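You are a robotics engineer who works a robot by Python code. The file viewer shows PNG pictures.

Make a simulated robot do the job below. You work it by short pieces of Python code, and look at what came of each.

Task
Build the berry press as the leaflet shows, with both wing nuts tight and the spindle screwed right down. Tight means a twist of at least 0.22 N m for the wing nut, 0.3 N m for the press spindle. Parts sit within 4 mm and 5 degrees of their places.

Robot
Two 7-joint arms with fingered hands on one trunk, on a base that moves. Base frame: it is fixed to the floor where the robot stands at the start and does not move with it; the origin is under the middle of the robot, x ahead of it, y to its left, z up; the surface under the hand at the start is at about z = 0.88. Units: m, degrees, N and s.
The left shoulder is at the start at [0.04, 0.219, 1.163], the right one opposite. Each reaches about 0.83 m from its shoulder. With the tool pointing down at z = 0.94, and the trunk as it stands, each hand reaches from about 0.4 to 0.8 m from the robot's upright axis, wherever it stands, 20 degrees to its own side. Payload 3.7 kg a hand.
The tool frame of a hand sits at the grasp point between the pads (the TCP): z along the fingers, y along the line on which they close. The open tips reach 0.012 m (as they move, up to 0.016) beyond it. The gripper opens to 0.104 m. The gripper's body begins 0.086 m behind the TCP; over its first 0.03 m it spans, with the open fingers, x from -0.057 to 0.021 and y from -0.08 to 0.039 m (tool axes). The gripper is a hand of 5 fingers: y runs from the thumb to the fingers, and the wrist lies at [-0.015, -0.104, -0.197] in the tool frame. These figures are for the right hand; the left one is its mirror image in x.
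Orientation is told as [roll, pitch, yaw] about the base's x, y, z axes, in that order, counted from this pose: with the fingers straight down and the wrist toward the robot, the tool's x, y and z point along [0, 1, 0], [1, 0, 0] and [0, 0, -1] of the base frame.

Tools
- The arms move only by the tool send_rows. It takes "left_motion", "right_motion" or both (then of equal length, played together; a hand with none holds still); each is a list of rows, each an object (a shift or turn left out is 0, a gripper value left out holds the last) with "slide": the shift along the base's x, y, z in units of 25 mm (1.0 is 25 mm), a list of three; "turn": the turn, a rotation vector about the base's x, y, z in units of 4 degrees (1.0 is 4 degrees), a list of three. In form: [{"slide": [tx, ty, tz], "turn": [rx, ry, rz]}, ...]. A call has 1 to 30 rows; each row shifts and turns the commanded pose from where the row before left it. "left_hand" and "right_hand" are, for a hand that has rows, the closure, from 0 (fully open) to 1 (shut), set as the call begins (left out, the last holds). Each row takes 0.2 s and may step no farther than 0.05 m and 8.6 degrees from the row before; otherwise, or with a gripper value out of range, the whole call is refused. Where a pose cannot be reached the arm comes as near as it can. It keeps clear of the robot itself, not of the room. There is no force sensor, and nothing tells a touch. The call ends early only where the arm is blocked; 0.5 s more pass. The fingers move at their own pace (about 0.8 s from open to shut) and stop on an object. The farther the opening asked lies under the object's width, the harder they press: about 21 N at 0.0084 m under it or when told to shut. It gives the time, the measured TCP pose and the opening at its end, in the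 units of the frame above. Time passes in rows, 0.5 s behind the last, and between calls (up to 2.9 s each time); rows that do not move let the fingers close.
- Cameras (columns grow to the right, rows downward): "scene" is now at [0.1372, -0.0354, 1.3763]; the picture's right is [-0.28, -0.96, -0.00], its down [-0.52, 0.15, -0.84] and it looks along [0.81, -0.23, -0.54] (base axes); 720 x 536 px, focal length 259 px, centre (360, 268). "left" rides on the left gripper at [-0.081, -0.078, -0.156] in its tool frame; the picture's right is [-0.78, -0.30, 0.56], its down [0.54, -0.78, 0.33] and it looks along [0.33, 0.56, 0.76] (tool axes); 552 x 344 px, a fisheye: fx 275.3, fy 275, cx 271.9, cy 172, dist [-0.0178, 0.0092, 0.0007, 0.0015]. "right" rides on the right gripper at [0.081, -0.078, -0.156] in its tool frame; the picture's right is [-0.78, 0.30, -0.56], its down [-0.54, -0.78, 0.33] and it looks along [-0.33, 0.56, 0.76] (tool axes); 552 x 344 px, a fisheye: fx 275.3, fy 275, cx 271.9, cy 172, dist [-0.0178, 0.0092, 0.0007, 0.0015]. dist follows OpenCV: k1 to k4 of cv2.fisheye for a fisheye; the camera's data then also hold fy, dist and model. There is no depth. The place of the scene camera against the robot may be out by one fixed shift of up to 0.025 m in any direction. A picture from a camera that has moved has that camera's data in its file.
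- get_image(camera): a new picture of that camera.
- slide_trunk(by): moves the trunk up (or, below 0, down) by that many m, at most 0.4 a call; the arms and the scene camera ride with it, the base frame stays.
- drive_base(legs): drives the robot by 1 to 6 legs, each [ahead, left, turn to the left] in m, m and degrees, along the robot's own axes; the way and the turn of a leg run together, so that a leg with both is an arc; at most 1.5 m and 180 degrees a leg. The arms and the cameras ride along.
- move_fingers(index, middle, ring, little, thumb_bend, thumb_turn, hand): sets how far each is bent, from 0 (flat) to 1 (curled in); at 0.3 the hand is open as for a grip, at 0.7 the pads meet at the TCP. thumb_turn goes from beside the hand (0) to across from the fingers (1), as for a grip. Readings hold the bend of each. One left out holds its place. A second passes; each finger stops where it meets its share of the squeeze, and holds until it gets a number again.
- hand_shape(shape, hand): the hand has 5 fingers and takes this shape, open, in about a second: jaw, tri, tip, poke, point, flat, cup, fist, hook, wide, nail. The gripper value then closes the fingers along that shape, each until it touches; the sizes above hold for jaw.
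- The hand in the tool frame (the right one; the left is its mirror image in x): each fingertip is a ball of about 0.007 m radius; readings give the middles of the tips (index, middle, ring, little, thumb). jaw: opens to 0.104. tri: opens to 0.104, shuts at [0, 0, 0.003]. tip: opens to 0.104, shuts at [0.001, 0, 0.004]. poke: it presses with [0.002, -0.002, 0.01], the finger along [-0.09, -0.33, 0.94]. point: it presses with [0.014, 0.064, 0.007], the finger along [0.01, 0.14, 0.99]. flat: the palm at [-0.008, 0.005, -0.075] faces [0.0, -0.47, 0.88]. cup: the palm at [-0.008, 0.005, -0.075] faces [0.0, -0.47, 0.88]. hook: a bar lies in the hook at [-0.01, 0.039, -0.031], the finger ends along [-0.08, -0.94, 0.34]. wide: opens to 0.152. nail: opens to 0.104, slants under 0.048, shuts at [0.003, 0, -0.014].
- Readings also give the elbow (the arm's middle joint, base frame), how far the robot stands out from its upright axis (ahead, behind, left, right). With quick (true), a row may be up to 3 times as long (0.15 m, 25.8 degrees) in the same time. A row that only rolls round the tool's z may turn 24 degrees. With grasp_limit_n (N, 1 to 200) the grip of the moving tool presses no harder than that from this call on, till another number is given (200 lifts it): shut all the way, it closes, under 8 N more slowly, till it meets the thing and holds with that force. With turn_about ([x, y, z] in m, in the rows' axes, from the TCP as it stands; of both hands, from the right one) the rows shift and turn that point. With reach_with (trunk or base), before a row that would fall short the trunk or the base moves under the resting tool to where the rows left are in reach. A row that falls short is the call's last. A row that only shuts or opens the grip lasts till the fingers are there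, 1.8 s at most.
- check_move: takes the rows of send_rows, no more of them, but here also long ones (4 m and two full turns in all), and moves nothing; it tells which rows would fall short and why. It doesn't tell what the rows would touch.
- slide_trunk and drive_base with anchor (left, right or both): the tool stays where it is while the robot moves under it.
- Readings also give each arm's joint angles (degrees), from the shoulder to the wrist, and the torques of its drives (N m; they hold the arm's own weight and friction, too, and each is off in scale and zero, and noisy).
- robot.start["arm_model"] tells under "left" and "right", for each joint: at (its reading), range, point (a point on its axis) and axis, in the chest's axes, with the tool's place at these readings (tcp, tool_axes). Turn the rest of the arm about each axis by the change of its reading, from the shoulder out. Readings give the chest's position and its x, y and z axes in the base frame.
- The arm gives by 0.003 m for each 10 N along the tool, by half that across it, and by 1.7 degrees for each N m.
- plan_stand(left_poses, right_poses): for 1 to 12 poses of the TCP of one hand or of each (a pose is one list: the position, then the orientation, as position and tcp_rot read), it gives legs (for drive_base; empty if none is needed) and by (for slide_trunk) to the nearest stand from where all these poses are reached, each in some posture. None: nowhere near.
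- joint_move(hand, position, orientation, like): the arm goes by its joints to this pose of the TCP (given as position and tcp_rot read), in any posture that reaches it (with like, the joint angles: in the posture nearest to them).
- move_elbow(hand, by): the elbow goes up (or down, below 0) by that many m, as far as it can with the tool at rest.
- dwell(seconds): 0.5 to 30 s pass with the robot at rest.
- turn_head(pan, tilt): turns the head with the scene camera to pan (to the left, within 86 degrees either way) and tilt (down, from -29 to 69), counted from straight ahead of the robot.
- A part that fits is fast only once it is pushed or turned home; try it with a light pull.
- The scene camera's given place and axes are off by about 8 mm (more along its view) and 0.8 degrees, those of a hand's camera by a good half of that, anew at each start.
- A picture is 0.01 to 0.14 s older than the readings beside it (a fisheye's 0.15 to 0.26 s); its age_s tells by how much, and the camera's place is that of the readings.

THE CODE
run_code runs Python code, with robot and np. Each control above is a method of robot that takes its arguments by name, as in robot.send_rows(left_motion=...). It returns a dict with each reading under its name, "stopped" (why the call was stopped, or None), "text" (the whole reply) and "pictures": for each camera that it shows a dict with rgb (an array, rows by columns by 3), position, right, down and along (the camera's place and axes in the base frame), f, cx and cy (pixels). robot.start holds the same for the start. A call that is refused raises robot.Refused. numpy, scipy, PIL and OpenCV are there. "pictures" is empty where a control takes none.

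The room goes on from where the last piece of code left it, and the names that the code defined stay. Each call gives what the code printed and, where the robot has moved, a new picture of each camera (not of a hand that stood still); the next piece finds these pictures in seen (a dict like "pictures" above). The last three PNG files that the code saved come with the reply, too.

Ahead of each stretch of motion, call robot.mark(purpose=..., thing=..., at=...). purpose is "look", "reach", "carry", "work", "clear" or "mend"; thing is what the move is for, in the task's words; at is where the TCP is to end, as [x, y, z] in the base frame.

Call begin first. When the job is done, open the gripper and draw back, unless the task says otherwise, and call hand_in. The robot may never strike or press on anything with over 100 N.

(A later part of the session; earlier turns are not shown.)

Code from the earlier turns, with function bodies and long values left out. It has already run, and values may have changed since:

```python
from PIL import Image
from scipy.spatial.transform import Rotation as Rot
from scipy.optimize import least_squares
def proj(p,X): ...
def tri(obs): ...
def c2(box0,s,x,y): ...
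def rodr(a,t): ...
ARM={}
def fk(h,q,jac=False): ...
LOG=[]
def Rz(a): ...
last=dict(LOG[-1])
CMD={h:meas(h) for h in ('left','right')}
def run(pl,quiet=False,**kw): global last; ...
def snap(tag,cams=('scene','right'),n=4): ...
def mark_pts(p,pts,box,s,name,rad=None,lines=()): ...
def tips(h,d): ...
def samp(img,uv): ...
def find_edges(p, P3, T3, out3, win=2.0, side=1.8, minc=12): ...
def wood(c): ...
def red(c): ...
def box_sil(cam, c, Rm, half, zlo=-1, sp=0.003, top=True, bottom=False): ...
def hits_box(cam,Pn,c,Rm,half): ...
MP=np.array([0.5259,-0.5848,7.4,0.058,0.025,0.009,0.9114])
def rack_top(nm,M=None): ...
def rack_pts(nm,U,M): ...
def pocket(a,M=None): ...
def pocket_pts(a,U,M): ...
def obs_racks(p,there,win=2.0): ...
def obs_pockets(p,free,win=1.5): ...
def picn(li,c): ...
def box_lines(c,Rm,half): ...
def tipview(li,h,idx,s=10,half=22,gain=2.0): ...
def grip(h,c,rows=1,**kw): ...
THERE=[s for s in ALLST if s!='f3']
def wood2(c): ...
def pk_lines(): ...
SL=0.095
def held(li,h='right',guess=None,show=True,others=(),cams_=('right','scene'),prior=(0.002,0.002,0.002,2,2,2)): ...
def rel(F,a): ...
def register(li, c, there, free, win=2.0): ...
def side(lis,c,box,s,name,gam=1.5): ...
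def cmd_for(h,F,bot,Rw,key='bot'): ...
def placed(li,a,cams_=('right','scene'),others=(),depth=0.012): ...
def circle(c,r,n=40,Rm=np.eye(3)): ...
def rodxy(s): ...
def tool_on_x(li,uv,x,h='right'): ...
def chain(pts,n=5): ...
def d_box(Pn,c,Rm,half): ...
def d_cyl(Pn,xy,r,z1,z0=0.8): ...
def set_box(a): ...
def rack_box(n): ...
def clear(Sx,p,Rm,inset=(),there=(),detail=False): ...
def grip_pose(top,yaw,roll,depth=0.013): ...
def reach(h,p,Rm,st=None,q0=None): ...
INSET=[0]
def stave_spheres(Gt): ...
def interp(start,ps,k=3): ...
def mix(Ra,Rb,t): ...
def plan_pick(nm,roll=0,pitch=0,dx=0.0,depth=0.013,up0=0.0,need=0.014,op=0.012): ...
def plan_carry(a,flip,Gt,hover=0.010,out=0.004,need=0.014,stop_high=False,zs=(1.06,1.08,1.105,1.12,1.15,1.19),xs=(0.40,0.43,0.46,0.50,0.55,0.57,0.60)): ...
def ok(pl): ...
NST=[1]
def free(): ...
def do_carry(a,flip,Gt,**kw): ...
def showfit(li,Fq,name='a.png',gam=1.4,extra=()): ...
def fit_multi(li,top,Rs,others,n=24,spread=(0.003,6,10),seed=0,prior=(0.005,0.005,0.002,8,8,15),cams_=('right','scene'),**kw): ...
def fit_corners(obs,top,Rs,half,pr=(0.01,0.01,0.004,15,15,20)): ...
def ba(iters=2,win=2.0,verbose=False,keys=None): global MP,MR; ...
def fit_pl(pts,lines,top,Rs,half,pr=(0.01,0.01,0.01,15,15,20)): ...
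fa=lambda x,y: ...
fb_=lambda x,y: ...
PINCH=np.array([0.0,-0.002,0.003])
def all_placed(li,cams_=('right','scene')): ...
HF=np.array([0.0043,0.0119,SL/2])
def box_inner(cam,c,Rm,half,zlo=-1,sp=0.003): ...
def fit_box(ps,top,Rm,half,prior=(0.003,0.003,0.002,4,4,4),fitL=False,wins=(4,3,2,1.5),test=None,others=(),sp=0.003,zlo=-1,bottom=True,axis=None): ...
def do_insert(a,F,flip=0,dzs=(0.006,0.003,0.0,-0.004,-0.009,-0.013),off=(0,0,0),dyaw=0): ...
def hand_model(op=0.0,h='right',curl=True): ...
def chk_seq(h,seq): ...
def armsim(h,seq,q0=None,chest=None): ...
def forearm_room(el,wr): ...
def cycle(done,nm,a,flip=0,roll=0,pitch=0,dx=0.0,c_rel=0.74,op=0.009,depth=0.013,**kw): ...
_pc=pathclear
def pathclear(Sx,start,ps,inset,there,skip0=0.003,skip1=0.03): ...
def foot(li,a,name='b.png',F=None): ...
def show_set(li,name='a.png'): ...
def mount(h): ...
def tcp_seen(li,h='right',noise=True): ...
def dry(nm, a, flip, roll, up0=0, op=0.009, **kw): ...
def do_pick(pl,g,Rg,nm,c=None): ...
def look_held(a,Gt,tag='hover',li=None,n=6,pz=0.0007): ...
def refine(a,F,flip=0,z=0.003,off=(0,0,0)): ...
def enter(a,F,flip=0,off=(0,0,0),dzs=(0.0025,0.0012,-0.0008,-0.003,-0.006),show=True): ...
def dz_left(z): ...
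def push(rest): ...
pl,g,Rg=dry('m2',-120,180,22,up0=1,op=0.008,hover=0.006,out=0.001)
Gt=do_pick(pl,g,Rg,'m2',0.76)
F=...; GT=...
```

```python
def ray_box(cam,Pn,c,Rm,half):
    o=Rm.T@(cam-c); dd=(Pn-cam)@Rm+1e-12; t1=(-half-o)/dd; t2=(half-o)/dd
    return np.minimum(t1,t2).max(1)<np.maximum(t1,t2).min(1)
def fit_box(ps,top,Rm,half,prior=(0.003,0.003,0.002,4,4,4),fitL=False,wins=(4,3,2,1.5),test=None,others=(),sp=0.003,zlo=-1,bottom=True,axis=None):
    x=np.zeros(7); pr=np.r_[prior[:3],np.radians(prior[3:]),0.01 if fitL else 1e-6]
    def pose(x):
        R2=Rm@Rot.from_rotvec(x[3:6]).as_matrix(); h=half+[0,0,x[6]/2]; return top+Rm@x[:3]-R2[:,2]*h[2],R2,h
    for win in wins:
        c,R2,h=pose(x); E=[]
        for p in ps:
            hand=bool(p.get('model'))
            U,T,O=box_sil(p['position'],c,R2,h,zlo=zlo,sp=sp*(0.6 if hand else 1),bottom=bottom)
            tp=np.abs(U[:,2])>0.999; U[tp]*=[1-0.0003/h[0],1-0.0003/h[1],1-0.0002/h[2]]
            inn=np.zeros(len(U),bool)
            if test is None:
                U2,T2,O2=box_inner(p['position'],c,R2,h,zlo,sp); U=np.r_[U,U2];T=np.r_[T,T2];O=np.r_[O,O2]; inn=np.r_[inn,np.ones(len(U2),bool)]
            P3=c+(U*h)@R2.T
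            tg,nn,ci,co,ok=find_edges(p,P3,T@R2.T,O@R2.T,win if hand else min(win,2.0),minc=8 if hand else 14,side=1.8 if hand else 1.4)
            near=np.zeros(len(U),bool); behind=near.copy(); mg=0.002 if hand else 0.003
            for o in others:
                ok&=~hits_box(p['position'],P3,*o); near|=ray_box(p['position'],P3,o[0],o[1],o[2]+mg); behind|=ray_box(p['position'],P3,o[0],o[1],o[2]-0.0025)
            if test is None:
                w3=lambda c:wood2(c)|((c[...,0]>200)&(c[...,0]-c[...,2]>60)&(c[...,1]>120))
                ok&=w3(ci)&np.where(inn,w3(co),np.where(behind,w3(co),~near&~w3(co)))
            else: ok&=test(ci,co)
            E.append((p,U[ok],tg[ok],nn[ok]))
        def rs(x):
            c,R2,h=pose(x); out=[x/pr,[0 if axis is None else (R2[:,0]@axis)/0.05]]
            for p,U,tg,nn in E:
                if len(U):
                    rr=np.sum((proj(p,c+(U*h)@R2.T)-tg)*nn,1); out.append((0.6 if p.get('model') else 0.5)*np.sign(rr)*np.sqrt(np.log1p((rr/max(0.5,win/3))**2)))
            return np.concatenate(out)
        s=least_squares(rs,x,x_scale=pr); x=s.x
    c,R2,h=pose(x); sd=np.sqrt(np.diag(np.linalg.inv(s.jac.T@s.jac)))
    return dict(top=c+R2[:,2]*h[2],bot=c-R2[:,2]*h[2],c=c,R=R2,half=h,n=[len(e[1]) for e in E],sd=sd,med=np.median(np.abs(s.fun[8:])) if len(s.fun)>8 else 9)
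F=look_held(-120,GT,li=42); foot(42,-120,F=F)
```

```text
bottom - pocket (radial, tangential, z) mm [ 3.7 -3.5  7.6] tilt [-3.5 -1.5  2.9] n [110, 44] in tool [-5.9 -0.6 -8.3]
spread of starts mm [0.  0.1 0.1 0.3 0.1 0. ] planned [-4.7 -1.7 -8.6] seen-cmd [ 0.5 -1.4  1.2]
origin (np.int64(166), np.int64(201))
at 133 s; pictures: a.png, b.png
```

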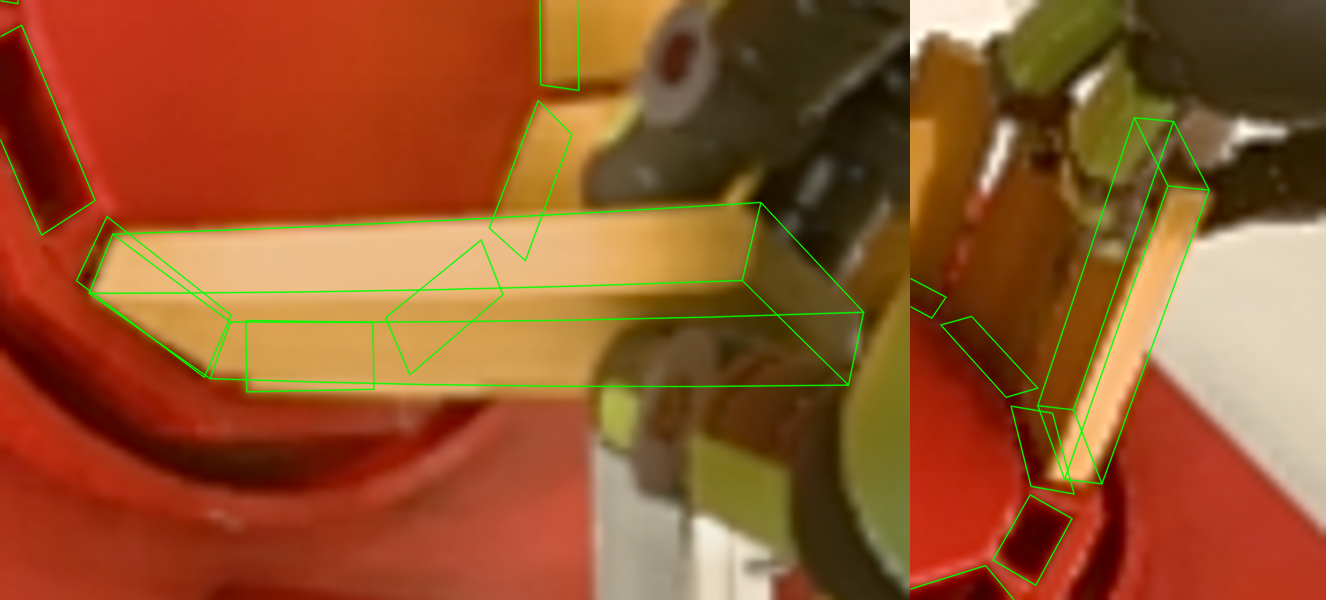

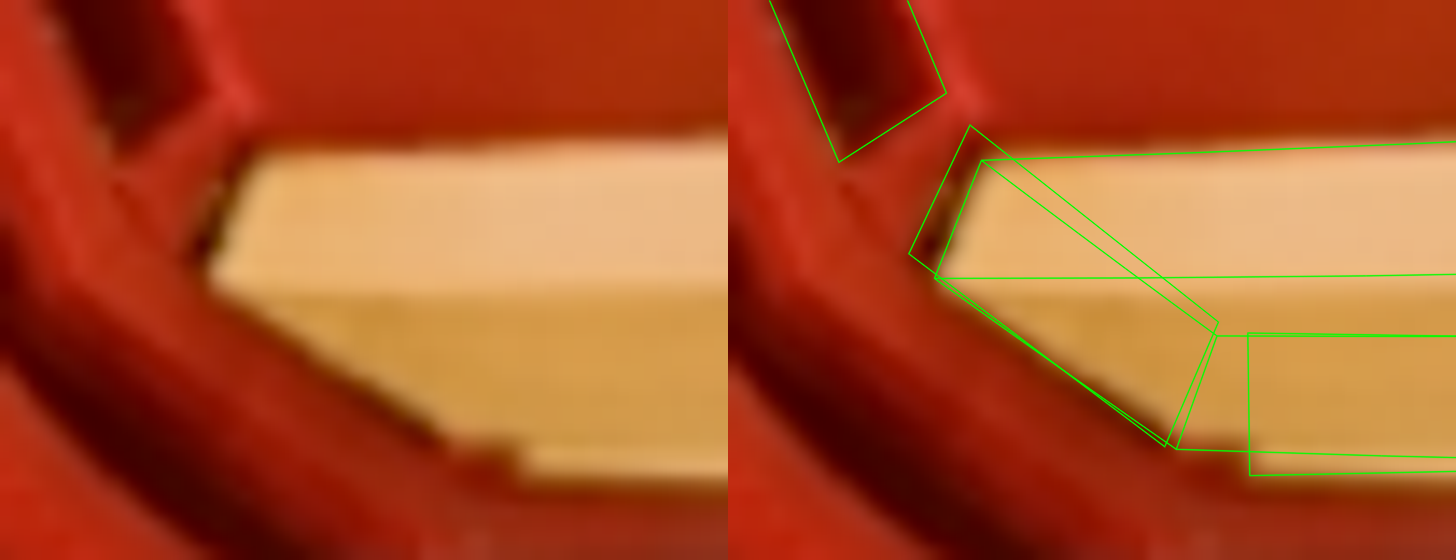

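```python
p=picn(42,'scene'); box=(475,315,525,385)
ln=box_lines(F['c'],F['R'],F['half'])+pk_lines()
Image.fromarray(np.hstack([mark_pts(p,[],box,14,None),mark_pts(p,[],box,14,None,lines=ln)])).save('a.png')
p=picn(42,'right'); mark_pts(p,[],(120,80,320,290),5.5,'b.png',lines=pk_lines()+sum([box_lines(*set_box(a)) for a in (90,60,30,0,-90)],[])+[circle(rodxy(s)+[0,0,z],rr) for z,rr in ((1.045,0.008),(0.893,0.008)) for s in (1,-1)]);
```

```text
at 133 s; pictures: a.png, b.png
```

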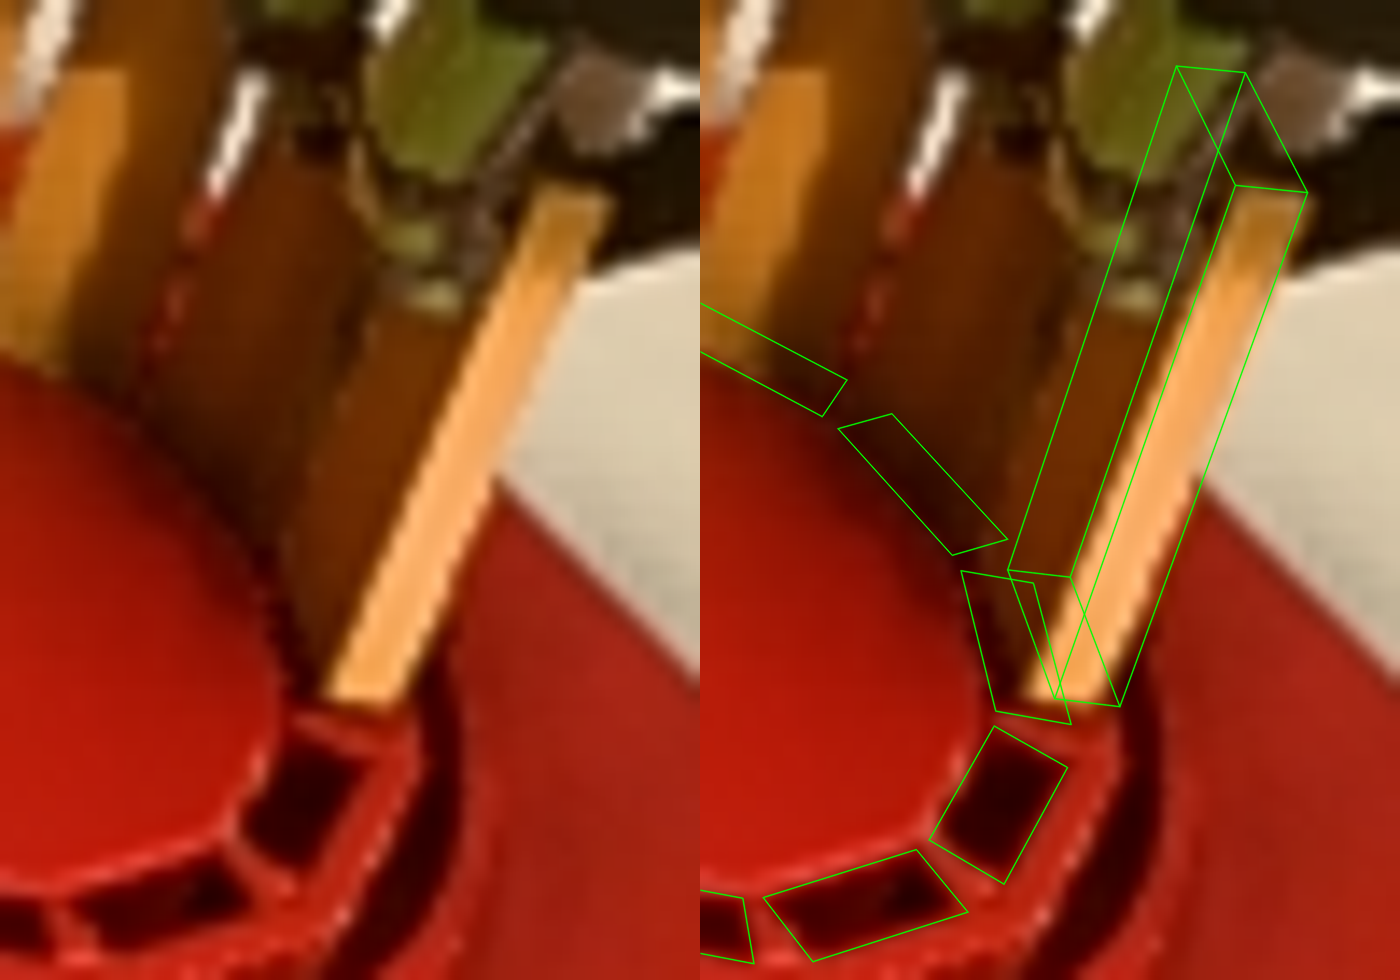

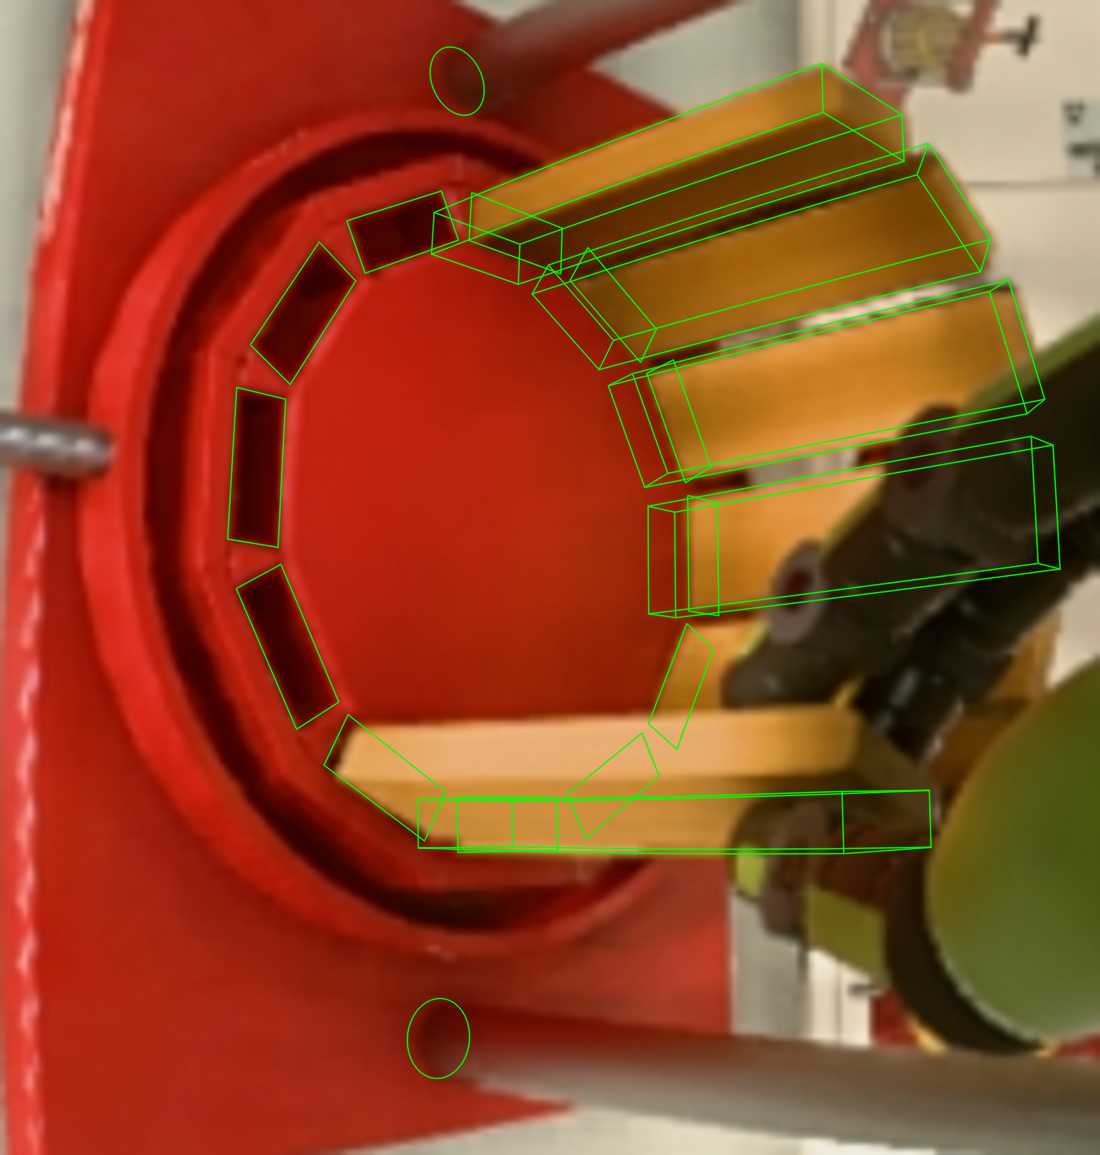

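```python
g1=robot.get_image(camera='right'); print(g1['text'],g1['pictures']['right']['age_s'],g1.keys())
snap('hover again'); li=len(LOG)-1
for c in ('right','scene'): register(li,c,THERE,[b for b in free() if b!=-120])
side([42,li],'scene',(475,315,525,385),12,'a.png',1); side([42,li],'right',(175,195,305,255),7,'b.png',1)
for c,b in (('right',(175,195,305,255)),('scene',(475,315,525,385))):
    A=LOG[42]['pics'][c]['rgb'].astype(float)-LOG[li]['pics'][c]['rgb']; print(c,np.abs(A[b[1]:b[3],b[0]:b[2]]).max(),np.abs(A).mean())
```

```text
taken 0.208 dict_keys(['stopped', 'text', 'taken', 'pictures'])
LOG 43 hover again
right reg 72 [-0.6  0.6 -0.2] [-0.06 -0.05 -0.01]
scene reg 217 [-0. -0. -0.] [0.01 0.   0.  ]
right 6.0 2.455405291540276
scene 2.0 0.4283530265339967
at 133 s; pictures: a.png, b.png
```

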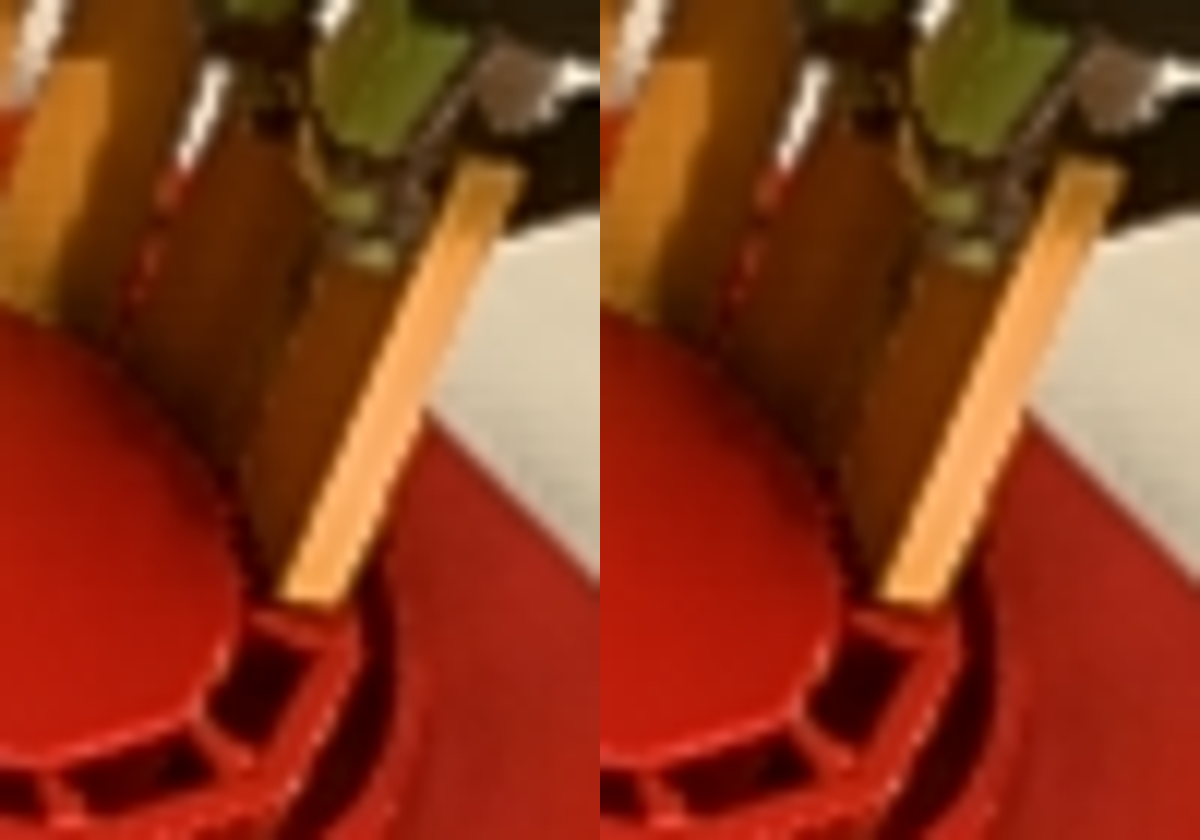

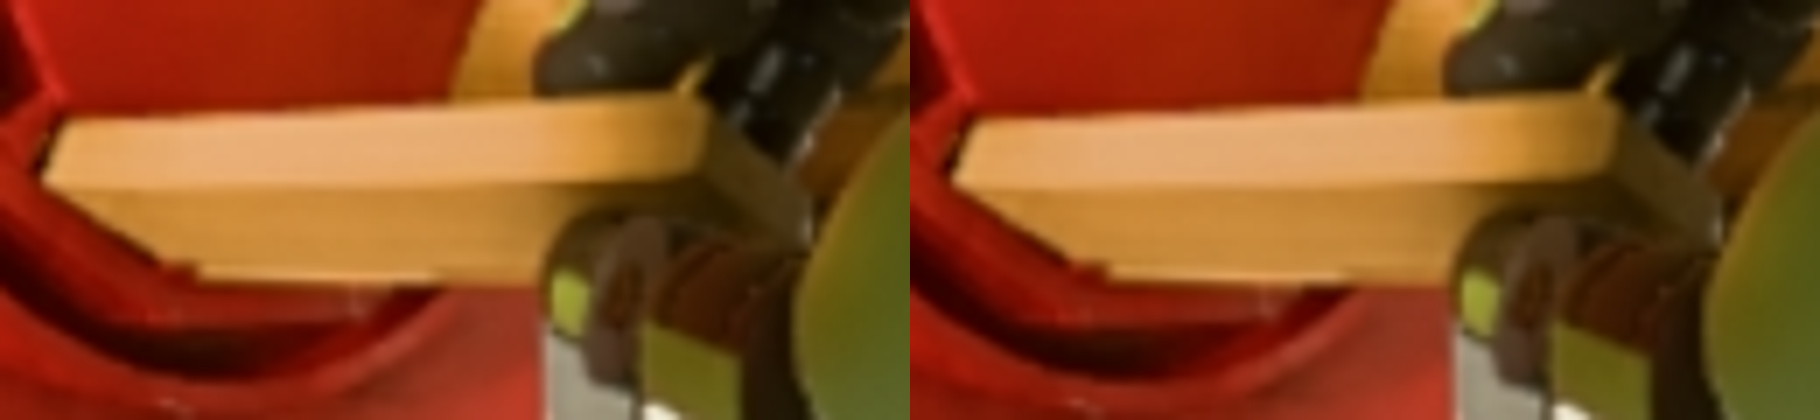

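```python
pr_,ps_=picn(43,'right'),picn(43,'scene'); fa=lambda x,y:c2((166,201),14,x,y); fb_=lambda x,y:c2((475,315),14,x,y); fc=lambda x,y:c2((175,195),7,x,y)
# stave axes: x = tool y (inward), y = toward the hand camera
pts=[(pr_,(1,1,-1),fa(257,150)),(pr_,(-1,1,-1),fa(208,283)),(pr_,(-1,-1,-1),fa(452,445)),(pr_,(1,1,1),fc(705,92)),(pr_,(-1,1,1),fc(690,175)),
     (ps_,(1,1,-1),fb_(327,698)),(ps_,(-1,1,-1),fb_(398,706)),(ps_,(1,1,1),fb_(538,186)),(ps_,(-1,1,1),fb_(610,193))]
for L_ in (0.095,0.098):
    Fm=fit_pl(pts,[],F['top'],F['R'],np.array([0.0045,0.012,L_/2])); rel(Fm,-120); pp,Rt=tcp_seen(43); print(Rt.T@(Fm['top']-pp))
for u,i,j in (('in',0,5),('out',1,6),('top in',3,7),('top out',4,8)):
    Xq,e=tri([(pts[i][0],pts[i][2]),(pts[j][0],pts[j][2])]); print(u,np.round(Rz(MP[2]-120).T@(Xq-pocket(-120))*1000,1),e)
```

```text
res [ 0.5  0.2  0.5 -1.2  0.4 -0.3  0.4  0.5 -1.1  0.1  2.  -0.2  1.5 -0.1 -1.2  0.2 -0.8  0.3]
bottom - pocket (radial, tangential, z) mm [ 2.5 -2.5  6.3] tilt [-3.4 -0.8  3.4] n [0] in tool 
[-0.0063 -0.0006 -0.0069]
res [-0.1  0.9 -0.1 -0.6  0.4 -0.3  0.9  0.1 -0.7 -0.   0.4  0.2 -0.2  0.2 -0.3  0.2  0.1  0.4]
bottom - pocket (radial, tangential, z) mm [ 1.8 -1.1  4.2] tilt [-2.1 -0.3  3.8] n [0] in tool 
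[-0.006  -0.0008 -0.008 ]
in [ -2.3 -13.5   4.7] [array([0.1, 0. ]), array([0. , 0.1])]
out [  7.3 -12.6   4.7] [array([0.1, 0. ]), array([0., 0.])]
top in [ -2.3 -10.  102.7] [array([0.4, 0.1]), array([-0. ,  0.2])]
top out [  6.5  -9.  102.8] [array([0.1, 0. ]), array([-0.,  0.])]
at 133 s; pictures: none, as the robot has not moved
```

```python
for li,a,flip,roll,ins in ((5,0,0,0,[]),(12,30,0,0,[0]),(23,-60,0,25,[0,30,-30]),(27,90,0,-33,[0,30,-30,-60]),(38,-90,0,-32,[0,30,60,90,-30,-60]),(43,-120,180,22,INSET)):
    pp,Rt=tcp_seen(li); top=pp+Rt@PINCH+[0,0,0.013]; out=[]
    for ty in (-2,0,3):
      for L_ in (0.095,0.099):
        f=fit_box([picn(li,'right'),picn(li,'scene')],top,Rz(MP[2]+a+flip)@rodr(np.array([0,1.,0]),np.radians(ty)),np.array([0.0044,0.012,L_/2]),prior=(0.002,0.002,0.002,3,3,3),fitL=True,others=[(c,Rm,h+0.001) for c,Rm,h in map(set_box,ins)])
        out.append((round(sum(f['n'])/(1+f['med'])),round(f['half'][2]*2000,1),round(f['sd'][6]*1000,1)))
    print(li,sorted(out)[::-1][:4])
```

```text
5 [(193, np.float64(96.3), np.float64(1.6)), (193, np.float64(96.2), np.float64(1.6)), (192, np.float64(96.1), np.float64(1.6)), (192, np.float64(96.0), np.float64(1.6))]
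12 [(159, np.float64(109.1), np.float64(3.8)), (157, np.float64(107.9), np.float64(3.7)), (156, np.float64(107.6), np.float64(3.6)), (153, np.float64(106.9), np.float64(3.5))]
23 [(130, np.float64(99.1), np.float64(1.0)), (128, np.float64(99.2), np.float64(1.1)), (128, np.float64(99.0), np.float64(1.0)), (126, np.float64(99.0), np.float64(1.1))]
27 [(102, np.float64(99.2), np.float64(2.4)), (101, np.float64(100.5), np.float64(2.7)), (101, np.float64(99.8), np.float64(2.5)), (100, np.float64(98.6), np.float64(2.4))]
38 [(95, np.float64(95.3), np.float64(2.1)), (95, np.float64(95.3), np.float64(2.1)), (94, np.float64(95.4), np.float64(2.1)), (94, np.float64(95.4), np.float64(2.1))]
43 [(132, np.float64(98.8), np.float64(0.9)), (130, np.float64(98.7), np.float64(0.9)), (127, np.float64(98.9), np.float64(0.9)), (124, np.float64(98.7), np.float64(0.9))]
at 133 s; pictures: none, as the robot has not moved
```

```python
SL=0.0985; HALF=np.array([0.0045,0.012,SL/2]); HF=np.array([0.0044,0.012,SL/2]); DEP=SL-0.0831
def set_box(a): return (pocket(a)+[0,0,SL/2-DEP],Rz(MP[2]+a),HALF)
def dz_left(z): return DEP+0.0008+z
F=look_held(-120,GT,li=43,pz=0.001); foot(43,-120,F=F)
```

```text
bottom - pocket (radial, tangential, z) mm [ 2.3 -1.4  4.4] tilt [-2.  -0.4  3. ] n [109, 43] in tool [-6.  -1.  -8.8]
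spread of starts mm [0.  0.1 0.1 0.1 0.1 0.1] planned [-4.7 -1.7 -8.6] seen-cmd [ 0.5 -1.4  1.2]
origin (np.int64(166), np.int64(201))
at 133 s; pictures: a.png, b.png
```

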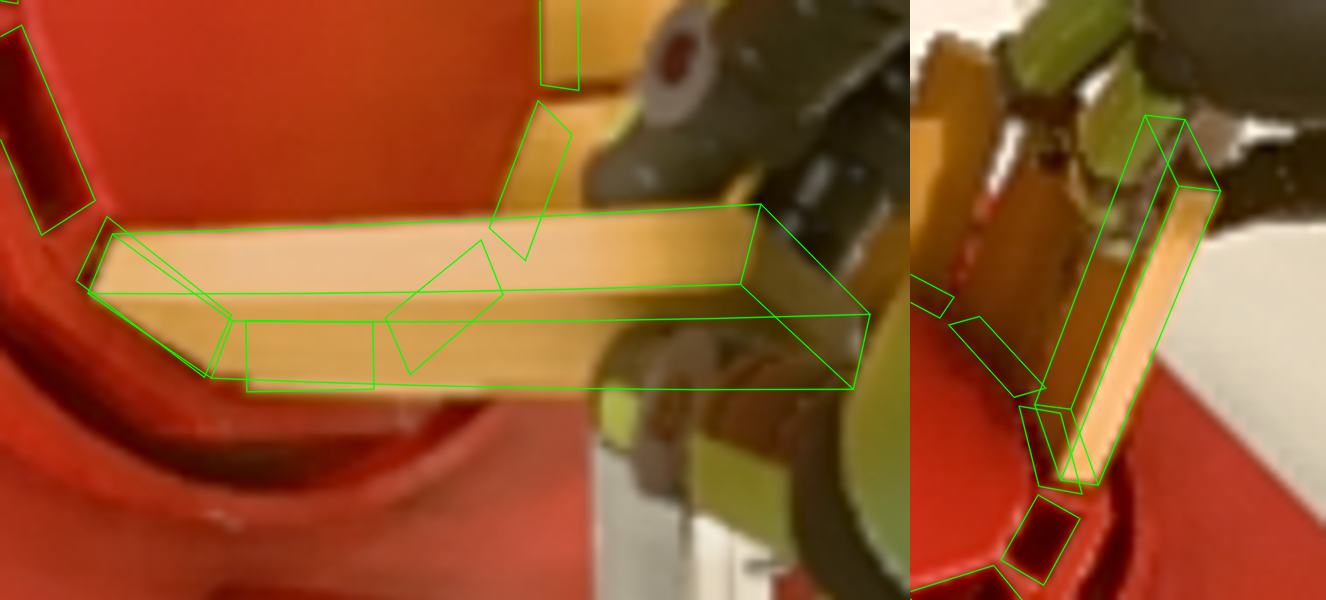

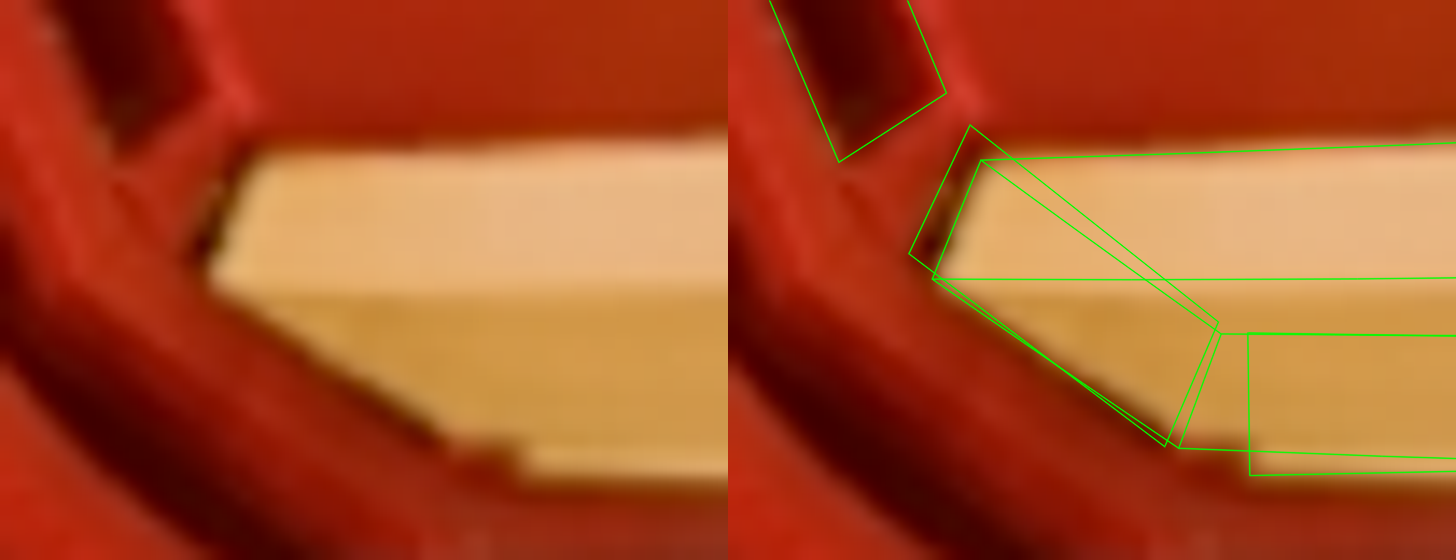

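```python
rest=enter(-120,F,180,off=(0.0002,-0.0001,0),dzs=(0.004,0.0028,0.001,-0.001,-0.0035,-0.007))
```

```text
right t 134.1 at [ 0.4996 -0.6347  0.9964] rot [-23.7, -3.2, 65.3] meas-cmd mm [-0.6 -0.4  1.6] deg [-0.  -0.1  0.1] open 0.002 q [ 114  103 -107  122  100  -54  -49]
tips [[0.0091, 0.0066, 0.0045], [-0.0076, 0.0084, 0.0037], [0.0003, -0.0117, 0.0031]]
LOG 44 in -120
right reg 72 [ 0.9 -0.2  0.1] [0.02 0.1  0.02]
scene reg 215 [-0.  -0.  -0.1] [ 0.01 -0.    0.01]
foot if it did not slip [-1.6 -0.4 -5.9]
at 134 s; pictures: scene, right, a.png
```

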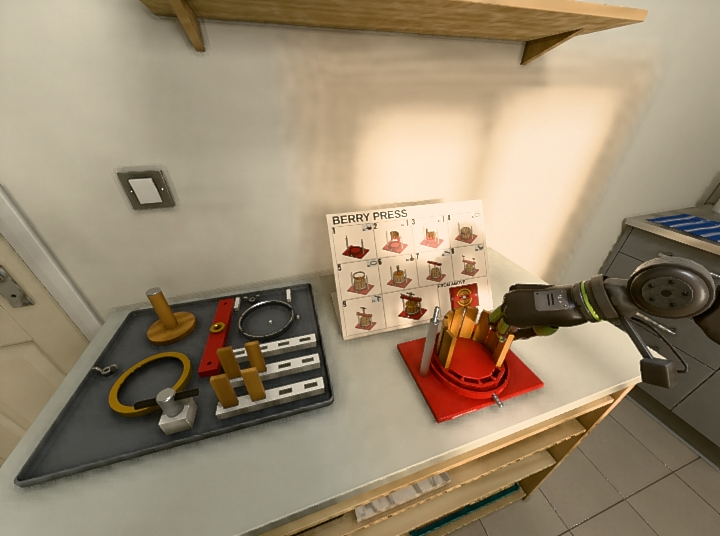

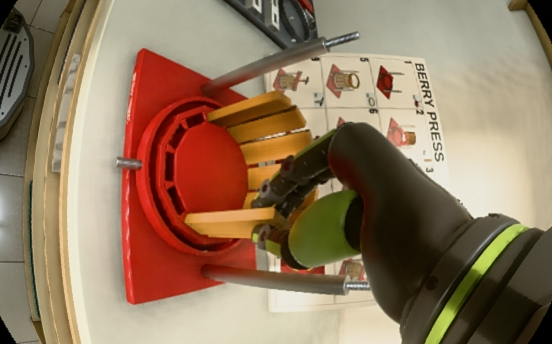

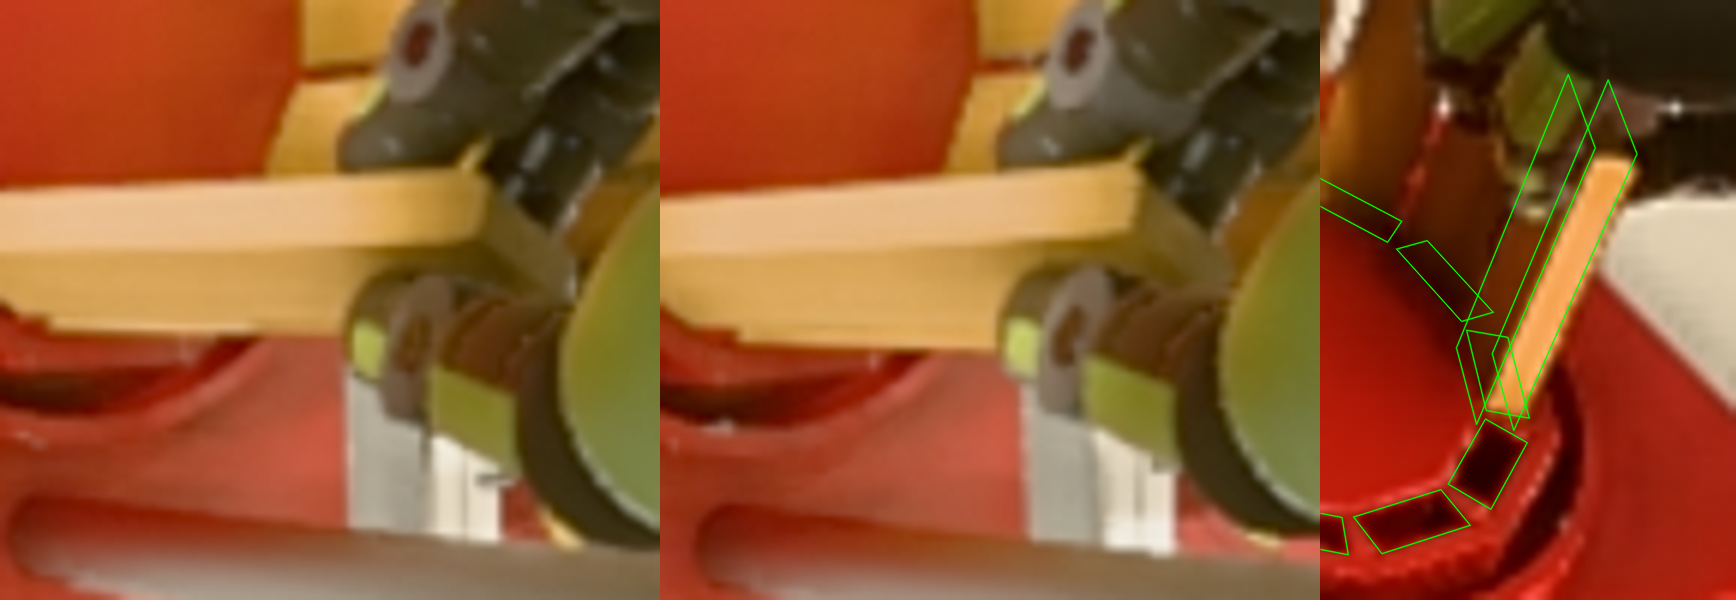

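```python
def nxt(done,rest,nm,a,flip=180,roll=0,**kw):
    global GT
    push(rest); INSET.append(done)
    pl,g,Rg=dry(nm,a,flip,roll,up0=1,op=0.008,**kw)
    if not ok(pl): return None
    Gt=do_pick(pl,g,Rg,nm,0.76)
    if Gt is None: return None
    GT=Gt; F=do_carry(a,flip,Gt,**kw)
    if F is not None: foot(len(LOG)-1,a,F=F)
    return F
F=nxt(-120,0.0088,'n1',-150,hover=0.0045,out=0.0)
```

```text
right t 134.8 at [ 0.4998 -0.6348  0.9893] rot [-23.8, -3.4, 65.2] meas-cmd mm [-0.4 -0.5  3.3] deg [ 0.1 -0.3  0. ] open 0.002 q [ 113  103 -108  122   99  -52  -50]
pick n1 clear mm [ 5.2 27.5] via (1.05, 0.43) rows 18
carry -150 clear mm [ 3.7 17.7] via (1.02, 1.06, 0.46) rows 18
28 right hand would fall short: row 4, 5, 6 (row 4: joint 4 at its end (1 is at the shoulder); short by 0.037 m and 4.0 degrees; another posture of the arm reaches the last pose; with reach_with the robot looks for a place from which the rows are in reach)
right hand would fall short: row 8, 9 (row 8: joint 4 at its end (1 is at the shoulder); short by 0.038 m and 5.0 degrees; another posture of the arm reaches the last pose; with reach_with the robot looks for a place from which the rows are in reach)
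right fingertips at the last pose, as now bent (base frame): [[0.519, -0.154, 0.969], [0.523, -0.171, 0.969], [0.511, -0.189, 1.039], [0.511, -0.202, 1.043], [0.501, -0.165, 0.97]]
at 135 s; pictures: scene, right
```

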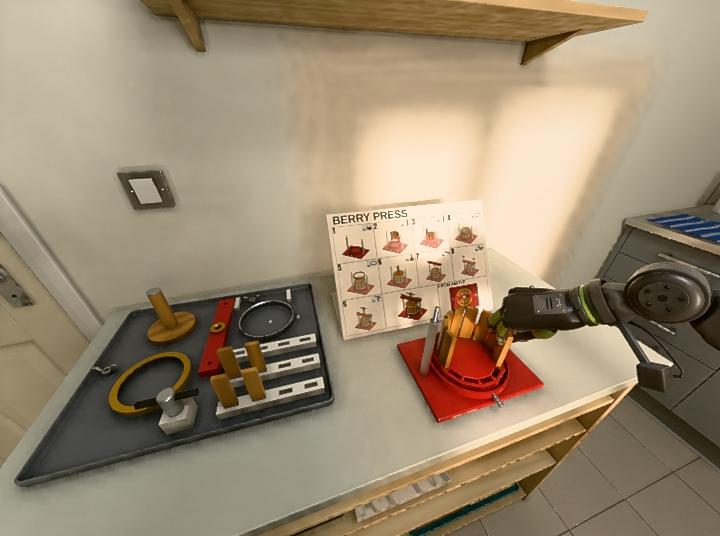

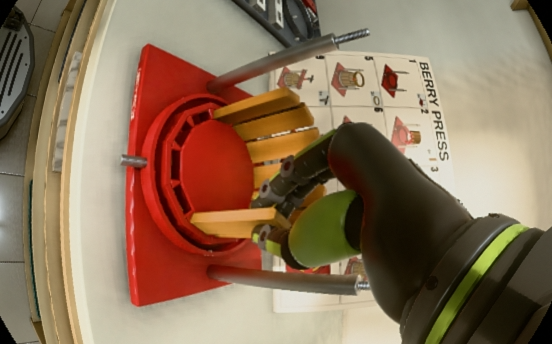

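```python
q=np.array(last['right_joint angles'],float)
for q4 in (130,138,141,144):
    q[3]=q4; pp,RR,J,ps=fk('right',q,True); print(q4,np.linalg.norm(pp+RR@[-0.015,-0.104,-0.197]-ps[1]),end='; ')
def shoulder(h='right'): return np.array(last['chest position'])+np.array(last['chest axes']).T@ARM[h]['pt'][1]
q[3]=138; pp,RR,J,ps=fk('right',q,True); DMIN=np.linalg.norm(pp+RR@[-0.015,-0.104,-0.197]-ps[1])
def pathclear(Sx,start,ps,inset,there,skip0=0.003,skip1=0.03):
    sh=shoulder(); dm=[np.linalg.norm(p+Rm@[-0.015,-0.104,-0.197]-sh) for p,Rm in ps]
    if min(dm)<min(DMIN,dm[0]-0.004,dm[-1]-0.004): return -1,-1
    return _pc(Sx,start,ps,inset,there,skip0,skip1)
def nxt(done,rest,nm,a,flip=180,roll=0,**kw):
    global GT
    if done not in INSET: push(rest); INSET.append(done)
    pl,g,Rg=dry(nm,a,flip,roll,up0=1,op=0.008,**kw)
    if not ok(pl): return None
    Gt=do_pick(pl,g,Rg,nm,0.76)
    if Gt is None: return None
    GT=Gt; F=do_carry(a,flip,Gt,**kw)
    if F is not None: foot(len(LOG)-1,a,F=F)
    return F
F=nxt(-120,0,'n1',-150,hover=0.0045,out=0.0)
```

```text
130 0.2948586885533242; 138 0.2569027556770334; 141 0.24235102690449462; 144 0.2276435012497487; pick n1 clear mm [ 5.2 27.5] via (1.05, 0.6) rows 18
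carry -150 clear mm [ 3.7 17.7] via (1.02, 1.06, 0.46) rows 18
28 every row is in reach
right t 139.7 at [ 0.5125 -0.1633  0.973 ] rot [0.0, -0.2, 5.9] meas-cmd mm [-0.1  0.1  0.9] deg [ 0.  -0.2 -0.2] open 0.0226 q [ 104    5 -102  101   64  -82  102]
right reg 136 [1.5 0.  0.1] [-0.07  0.1  -0.09]
seen-cmd [ 0.3 -0.8  1.3]
right t 141.8 at [ 0.5132 -0.1638  0.9738] rot [0.1, -0.3, 5.9] meas-cmd mm [ 0.6 -0.4  1.7] deg [ 0.1 -0.3 -0.2] open 0.0 q [ 104    5 -102  101   64  -82  102]
tips [[0.0089, 0.0068, 0.0043], [-0.0077, 0.008, 0.0046], [-0.0002, -0.0117, 0.0034]] bend [0.65, 0.69, 1.0, 1.0, 0.69, 1.0]
carry -150 clear mm [ 4.1 17.4] via (1.02, 1.06, 0.46) rows 18
right t 146.4 at [ 0.4789 -0.6191  1.0101] rot [0.0, -2.6, 37.2] meas-cmd mm [-0.5 -0.4  1.2] deg [-0.1  0.2 -0.3] open 0.0 q [108 100 -97 122  99 -61  -9]
tips [[0.0094, 0.0042, 0.0049], [-0.0077, 0.0075, 0.0031], [-0.0009, -0.0138, 0.0039]]
LOG 46 hover -150
right reg 49 [-0.3  0.5 -0.1] [-0.06 -0.02  0.01]
scene reg 172 [-0.  -0.1 -0.1] [ 0.01 -0.    0.  ]
bottom - pocket (radial, tangential, z) mm [0.3 3.9 5.8] tilt [0.3 1.7 2.5] n [115, 18] in tool [-1.8 -4.  -9.6]
spread of starts mm [0.  0.1 0.1 0.2 0.3 4.4] planned [ 0.4 -1.6 -9.1] seen-cmd [ 0.1 -1.6  0.8]
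origin (np.int64(191), np.int64(219))
at 146 s; pictures: scene, right, a.png, b.png
```

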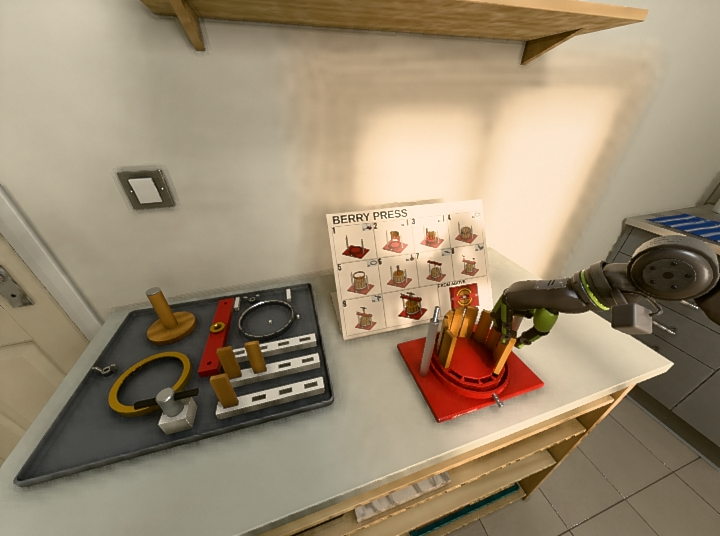

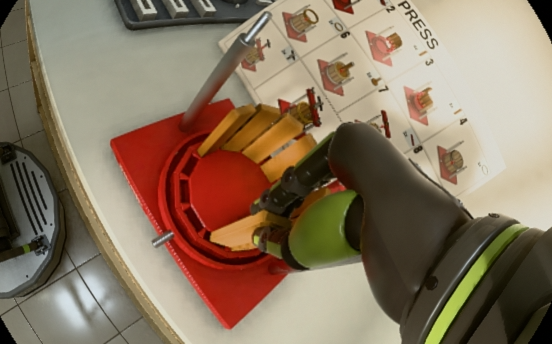

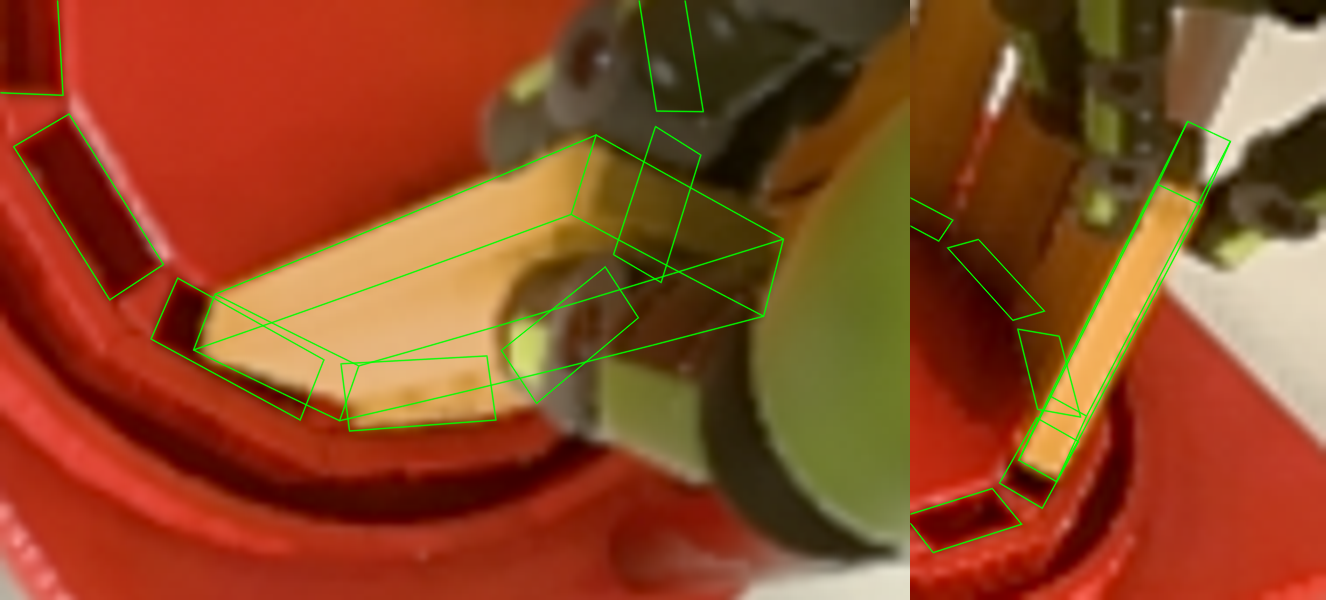

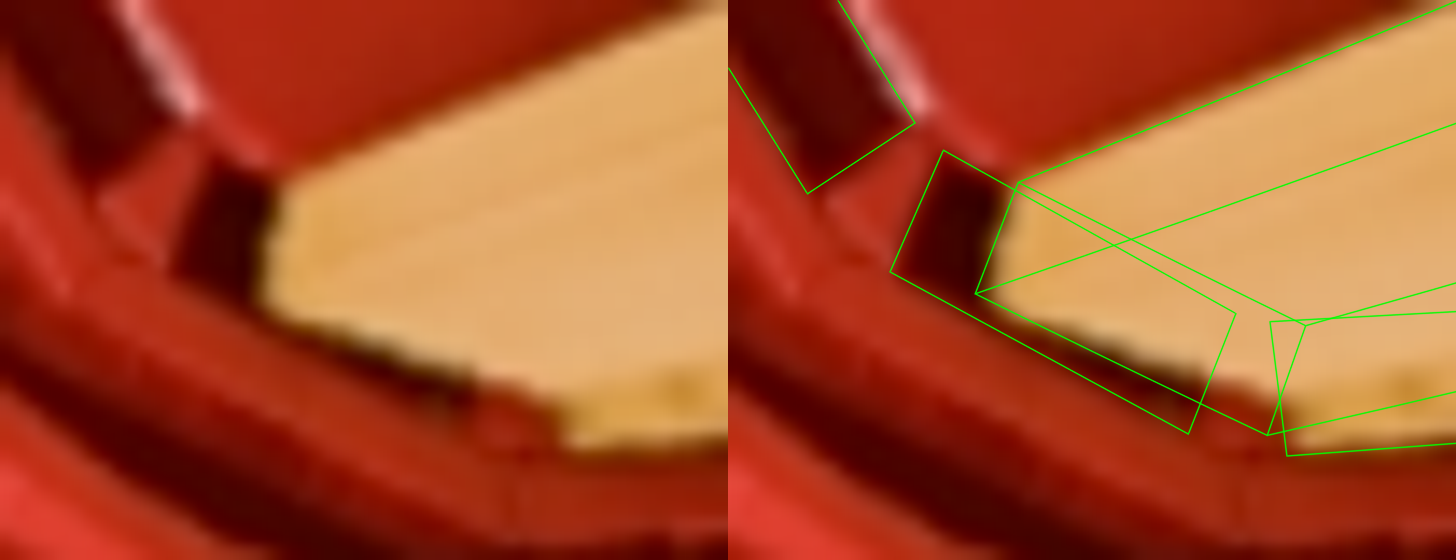

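```python
def look_held(a,Gt,tag='hover',li=None,n=7,pz=0.0008):
    if li is None:
        snap('%s %d'%(tag,a)); li=len(LOG)-1
        for c in ('right','scene'): register(li,c,THERE,[b for b in free() if b!=a])
    pp,Rt=tcp_seen(li); ps=[picn(li,'right'),picn(li,'scene')]; oth=[(c,Rm,h+0.001) for c,Rm,h in map(set_box,INSET)]; out=[]
    for rv in ((0,0,0),(0,0,8),(0,0,-6),(0,3,4),(0,-3,4),(2,0,12),(-2,0,4))[:n]:
        f=fit_box(ps,pp+Rt@Gt[0],Rt@Gt[1]@Rot.from_rotvec(np.radians(rv)).as_matrix(),HF,prior=(0.002,0.0015,pz,2.5,3,6),others=oth); out.append((sum(f['n'])/(0.5+f['med']),f))
    out.sort(key=lambda o:-o[0]); F=out[0][1]; F['tool']=(Rt.T@(F['top']-pp),Rt.T@F['R']); F['cmd']=CMD['right']
    rel(F,a); print('starts',[(round(o[0]),round(float(np.linalg.norm(o[1]['bot']-F['bot'])*1000),1),round(float(np.degrees(Rot.from_matrix(F['R'].T@o[1]['R']).as_rotvec()[2])),1)) for o in out],'planned',np.round(Gt[0]*1000,1),'seen-cmd',np.round((pp-CMD['right'][0])*1000,1))
    ims=[]; lines=box_lines(F['c'],F['R'],F['half'])+pk_lines()
    for p in ps:
        p=dict(p); p['rgb']=(255*(p['rgb']/255.)**(1/1.3)).astype(np.uint8); u,v=np.round(proj(p,F['c']+[0,0,0.003])[0]).astype(int)
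        ims.append(mark_pts(p,[],(u-65,v-43,u+65,v+43),7,None,lines=lines)[:600] if p.get('model') else mark_pts(p,[],(u-26,v-37,u+26,v+38),8,None,lines=lines))
    Image.fromarray(np.hstack(ims)).save('a.png'); return F
F=look_held(-150,GT,li=46); foot(46,-150,F=F)
```

```text
bottom - pocket (radial, tangential, z) mm [-1.2  3.9  4.7] tilt [ 0.5  1.8 10.7] n [139, 22] in tool [-1.6 -2.7 -8.4]
starts [(212, 0.0, 0.0), (208, 0.1, -0.2), (207, 0.1, -0.2), (206, 0.1, -0.5), (205, 0.1, 0.3), (203, 0.1, -0.1), (201, 0.1, -0.1)] planned [ 0.4 -1.6 -9.1] seen-cmd [ 0.1 -1.6  0.8]
origin (np.int64(191), np.int64(219))
at 146 s; pictures: a.png, b.png
```

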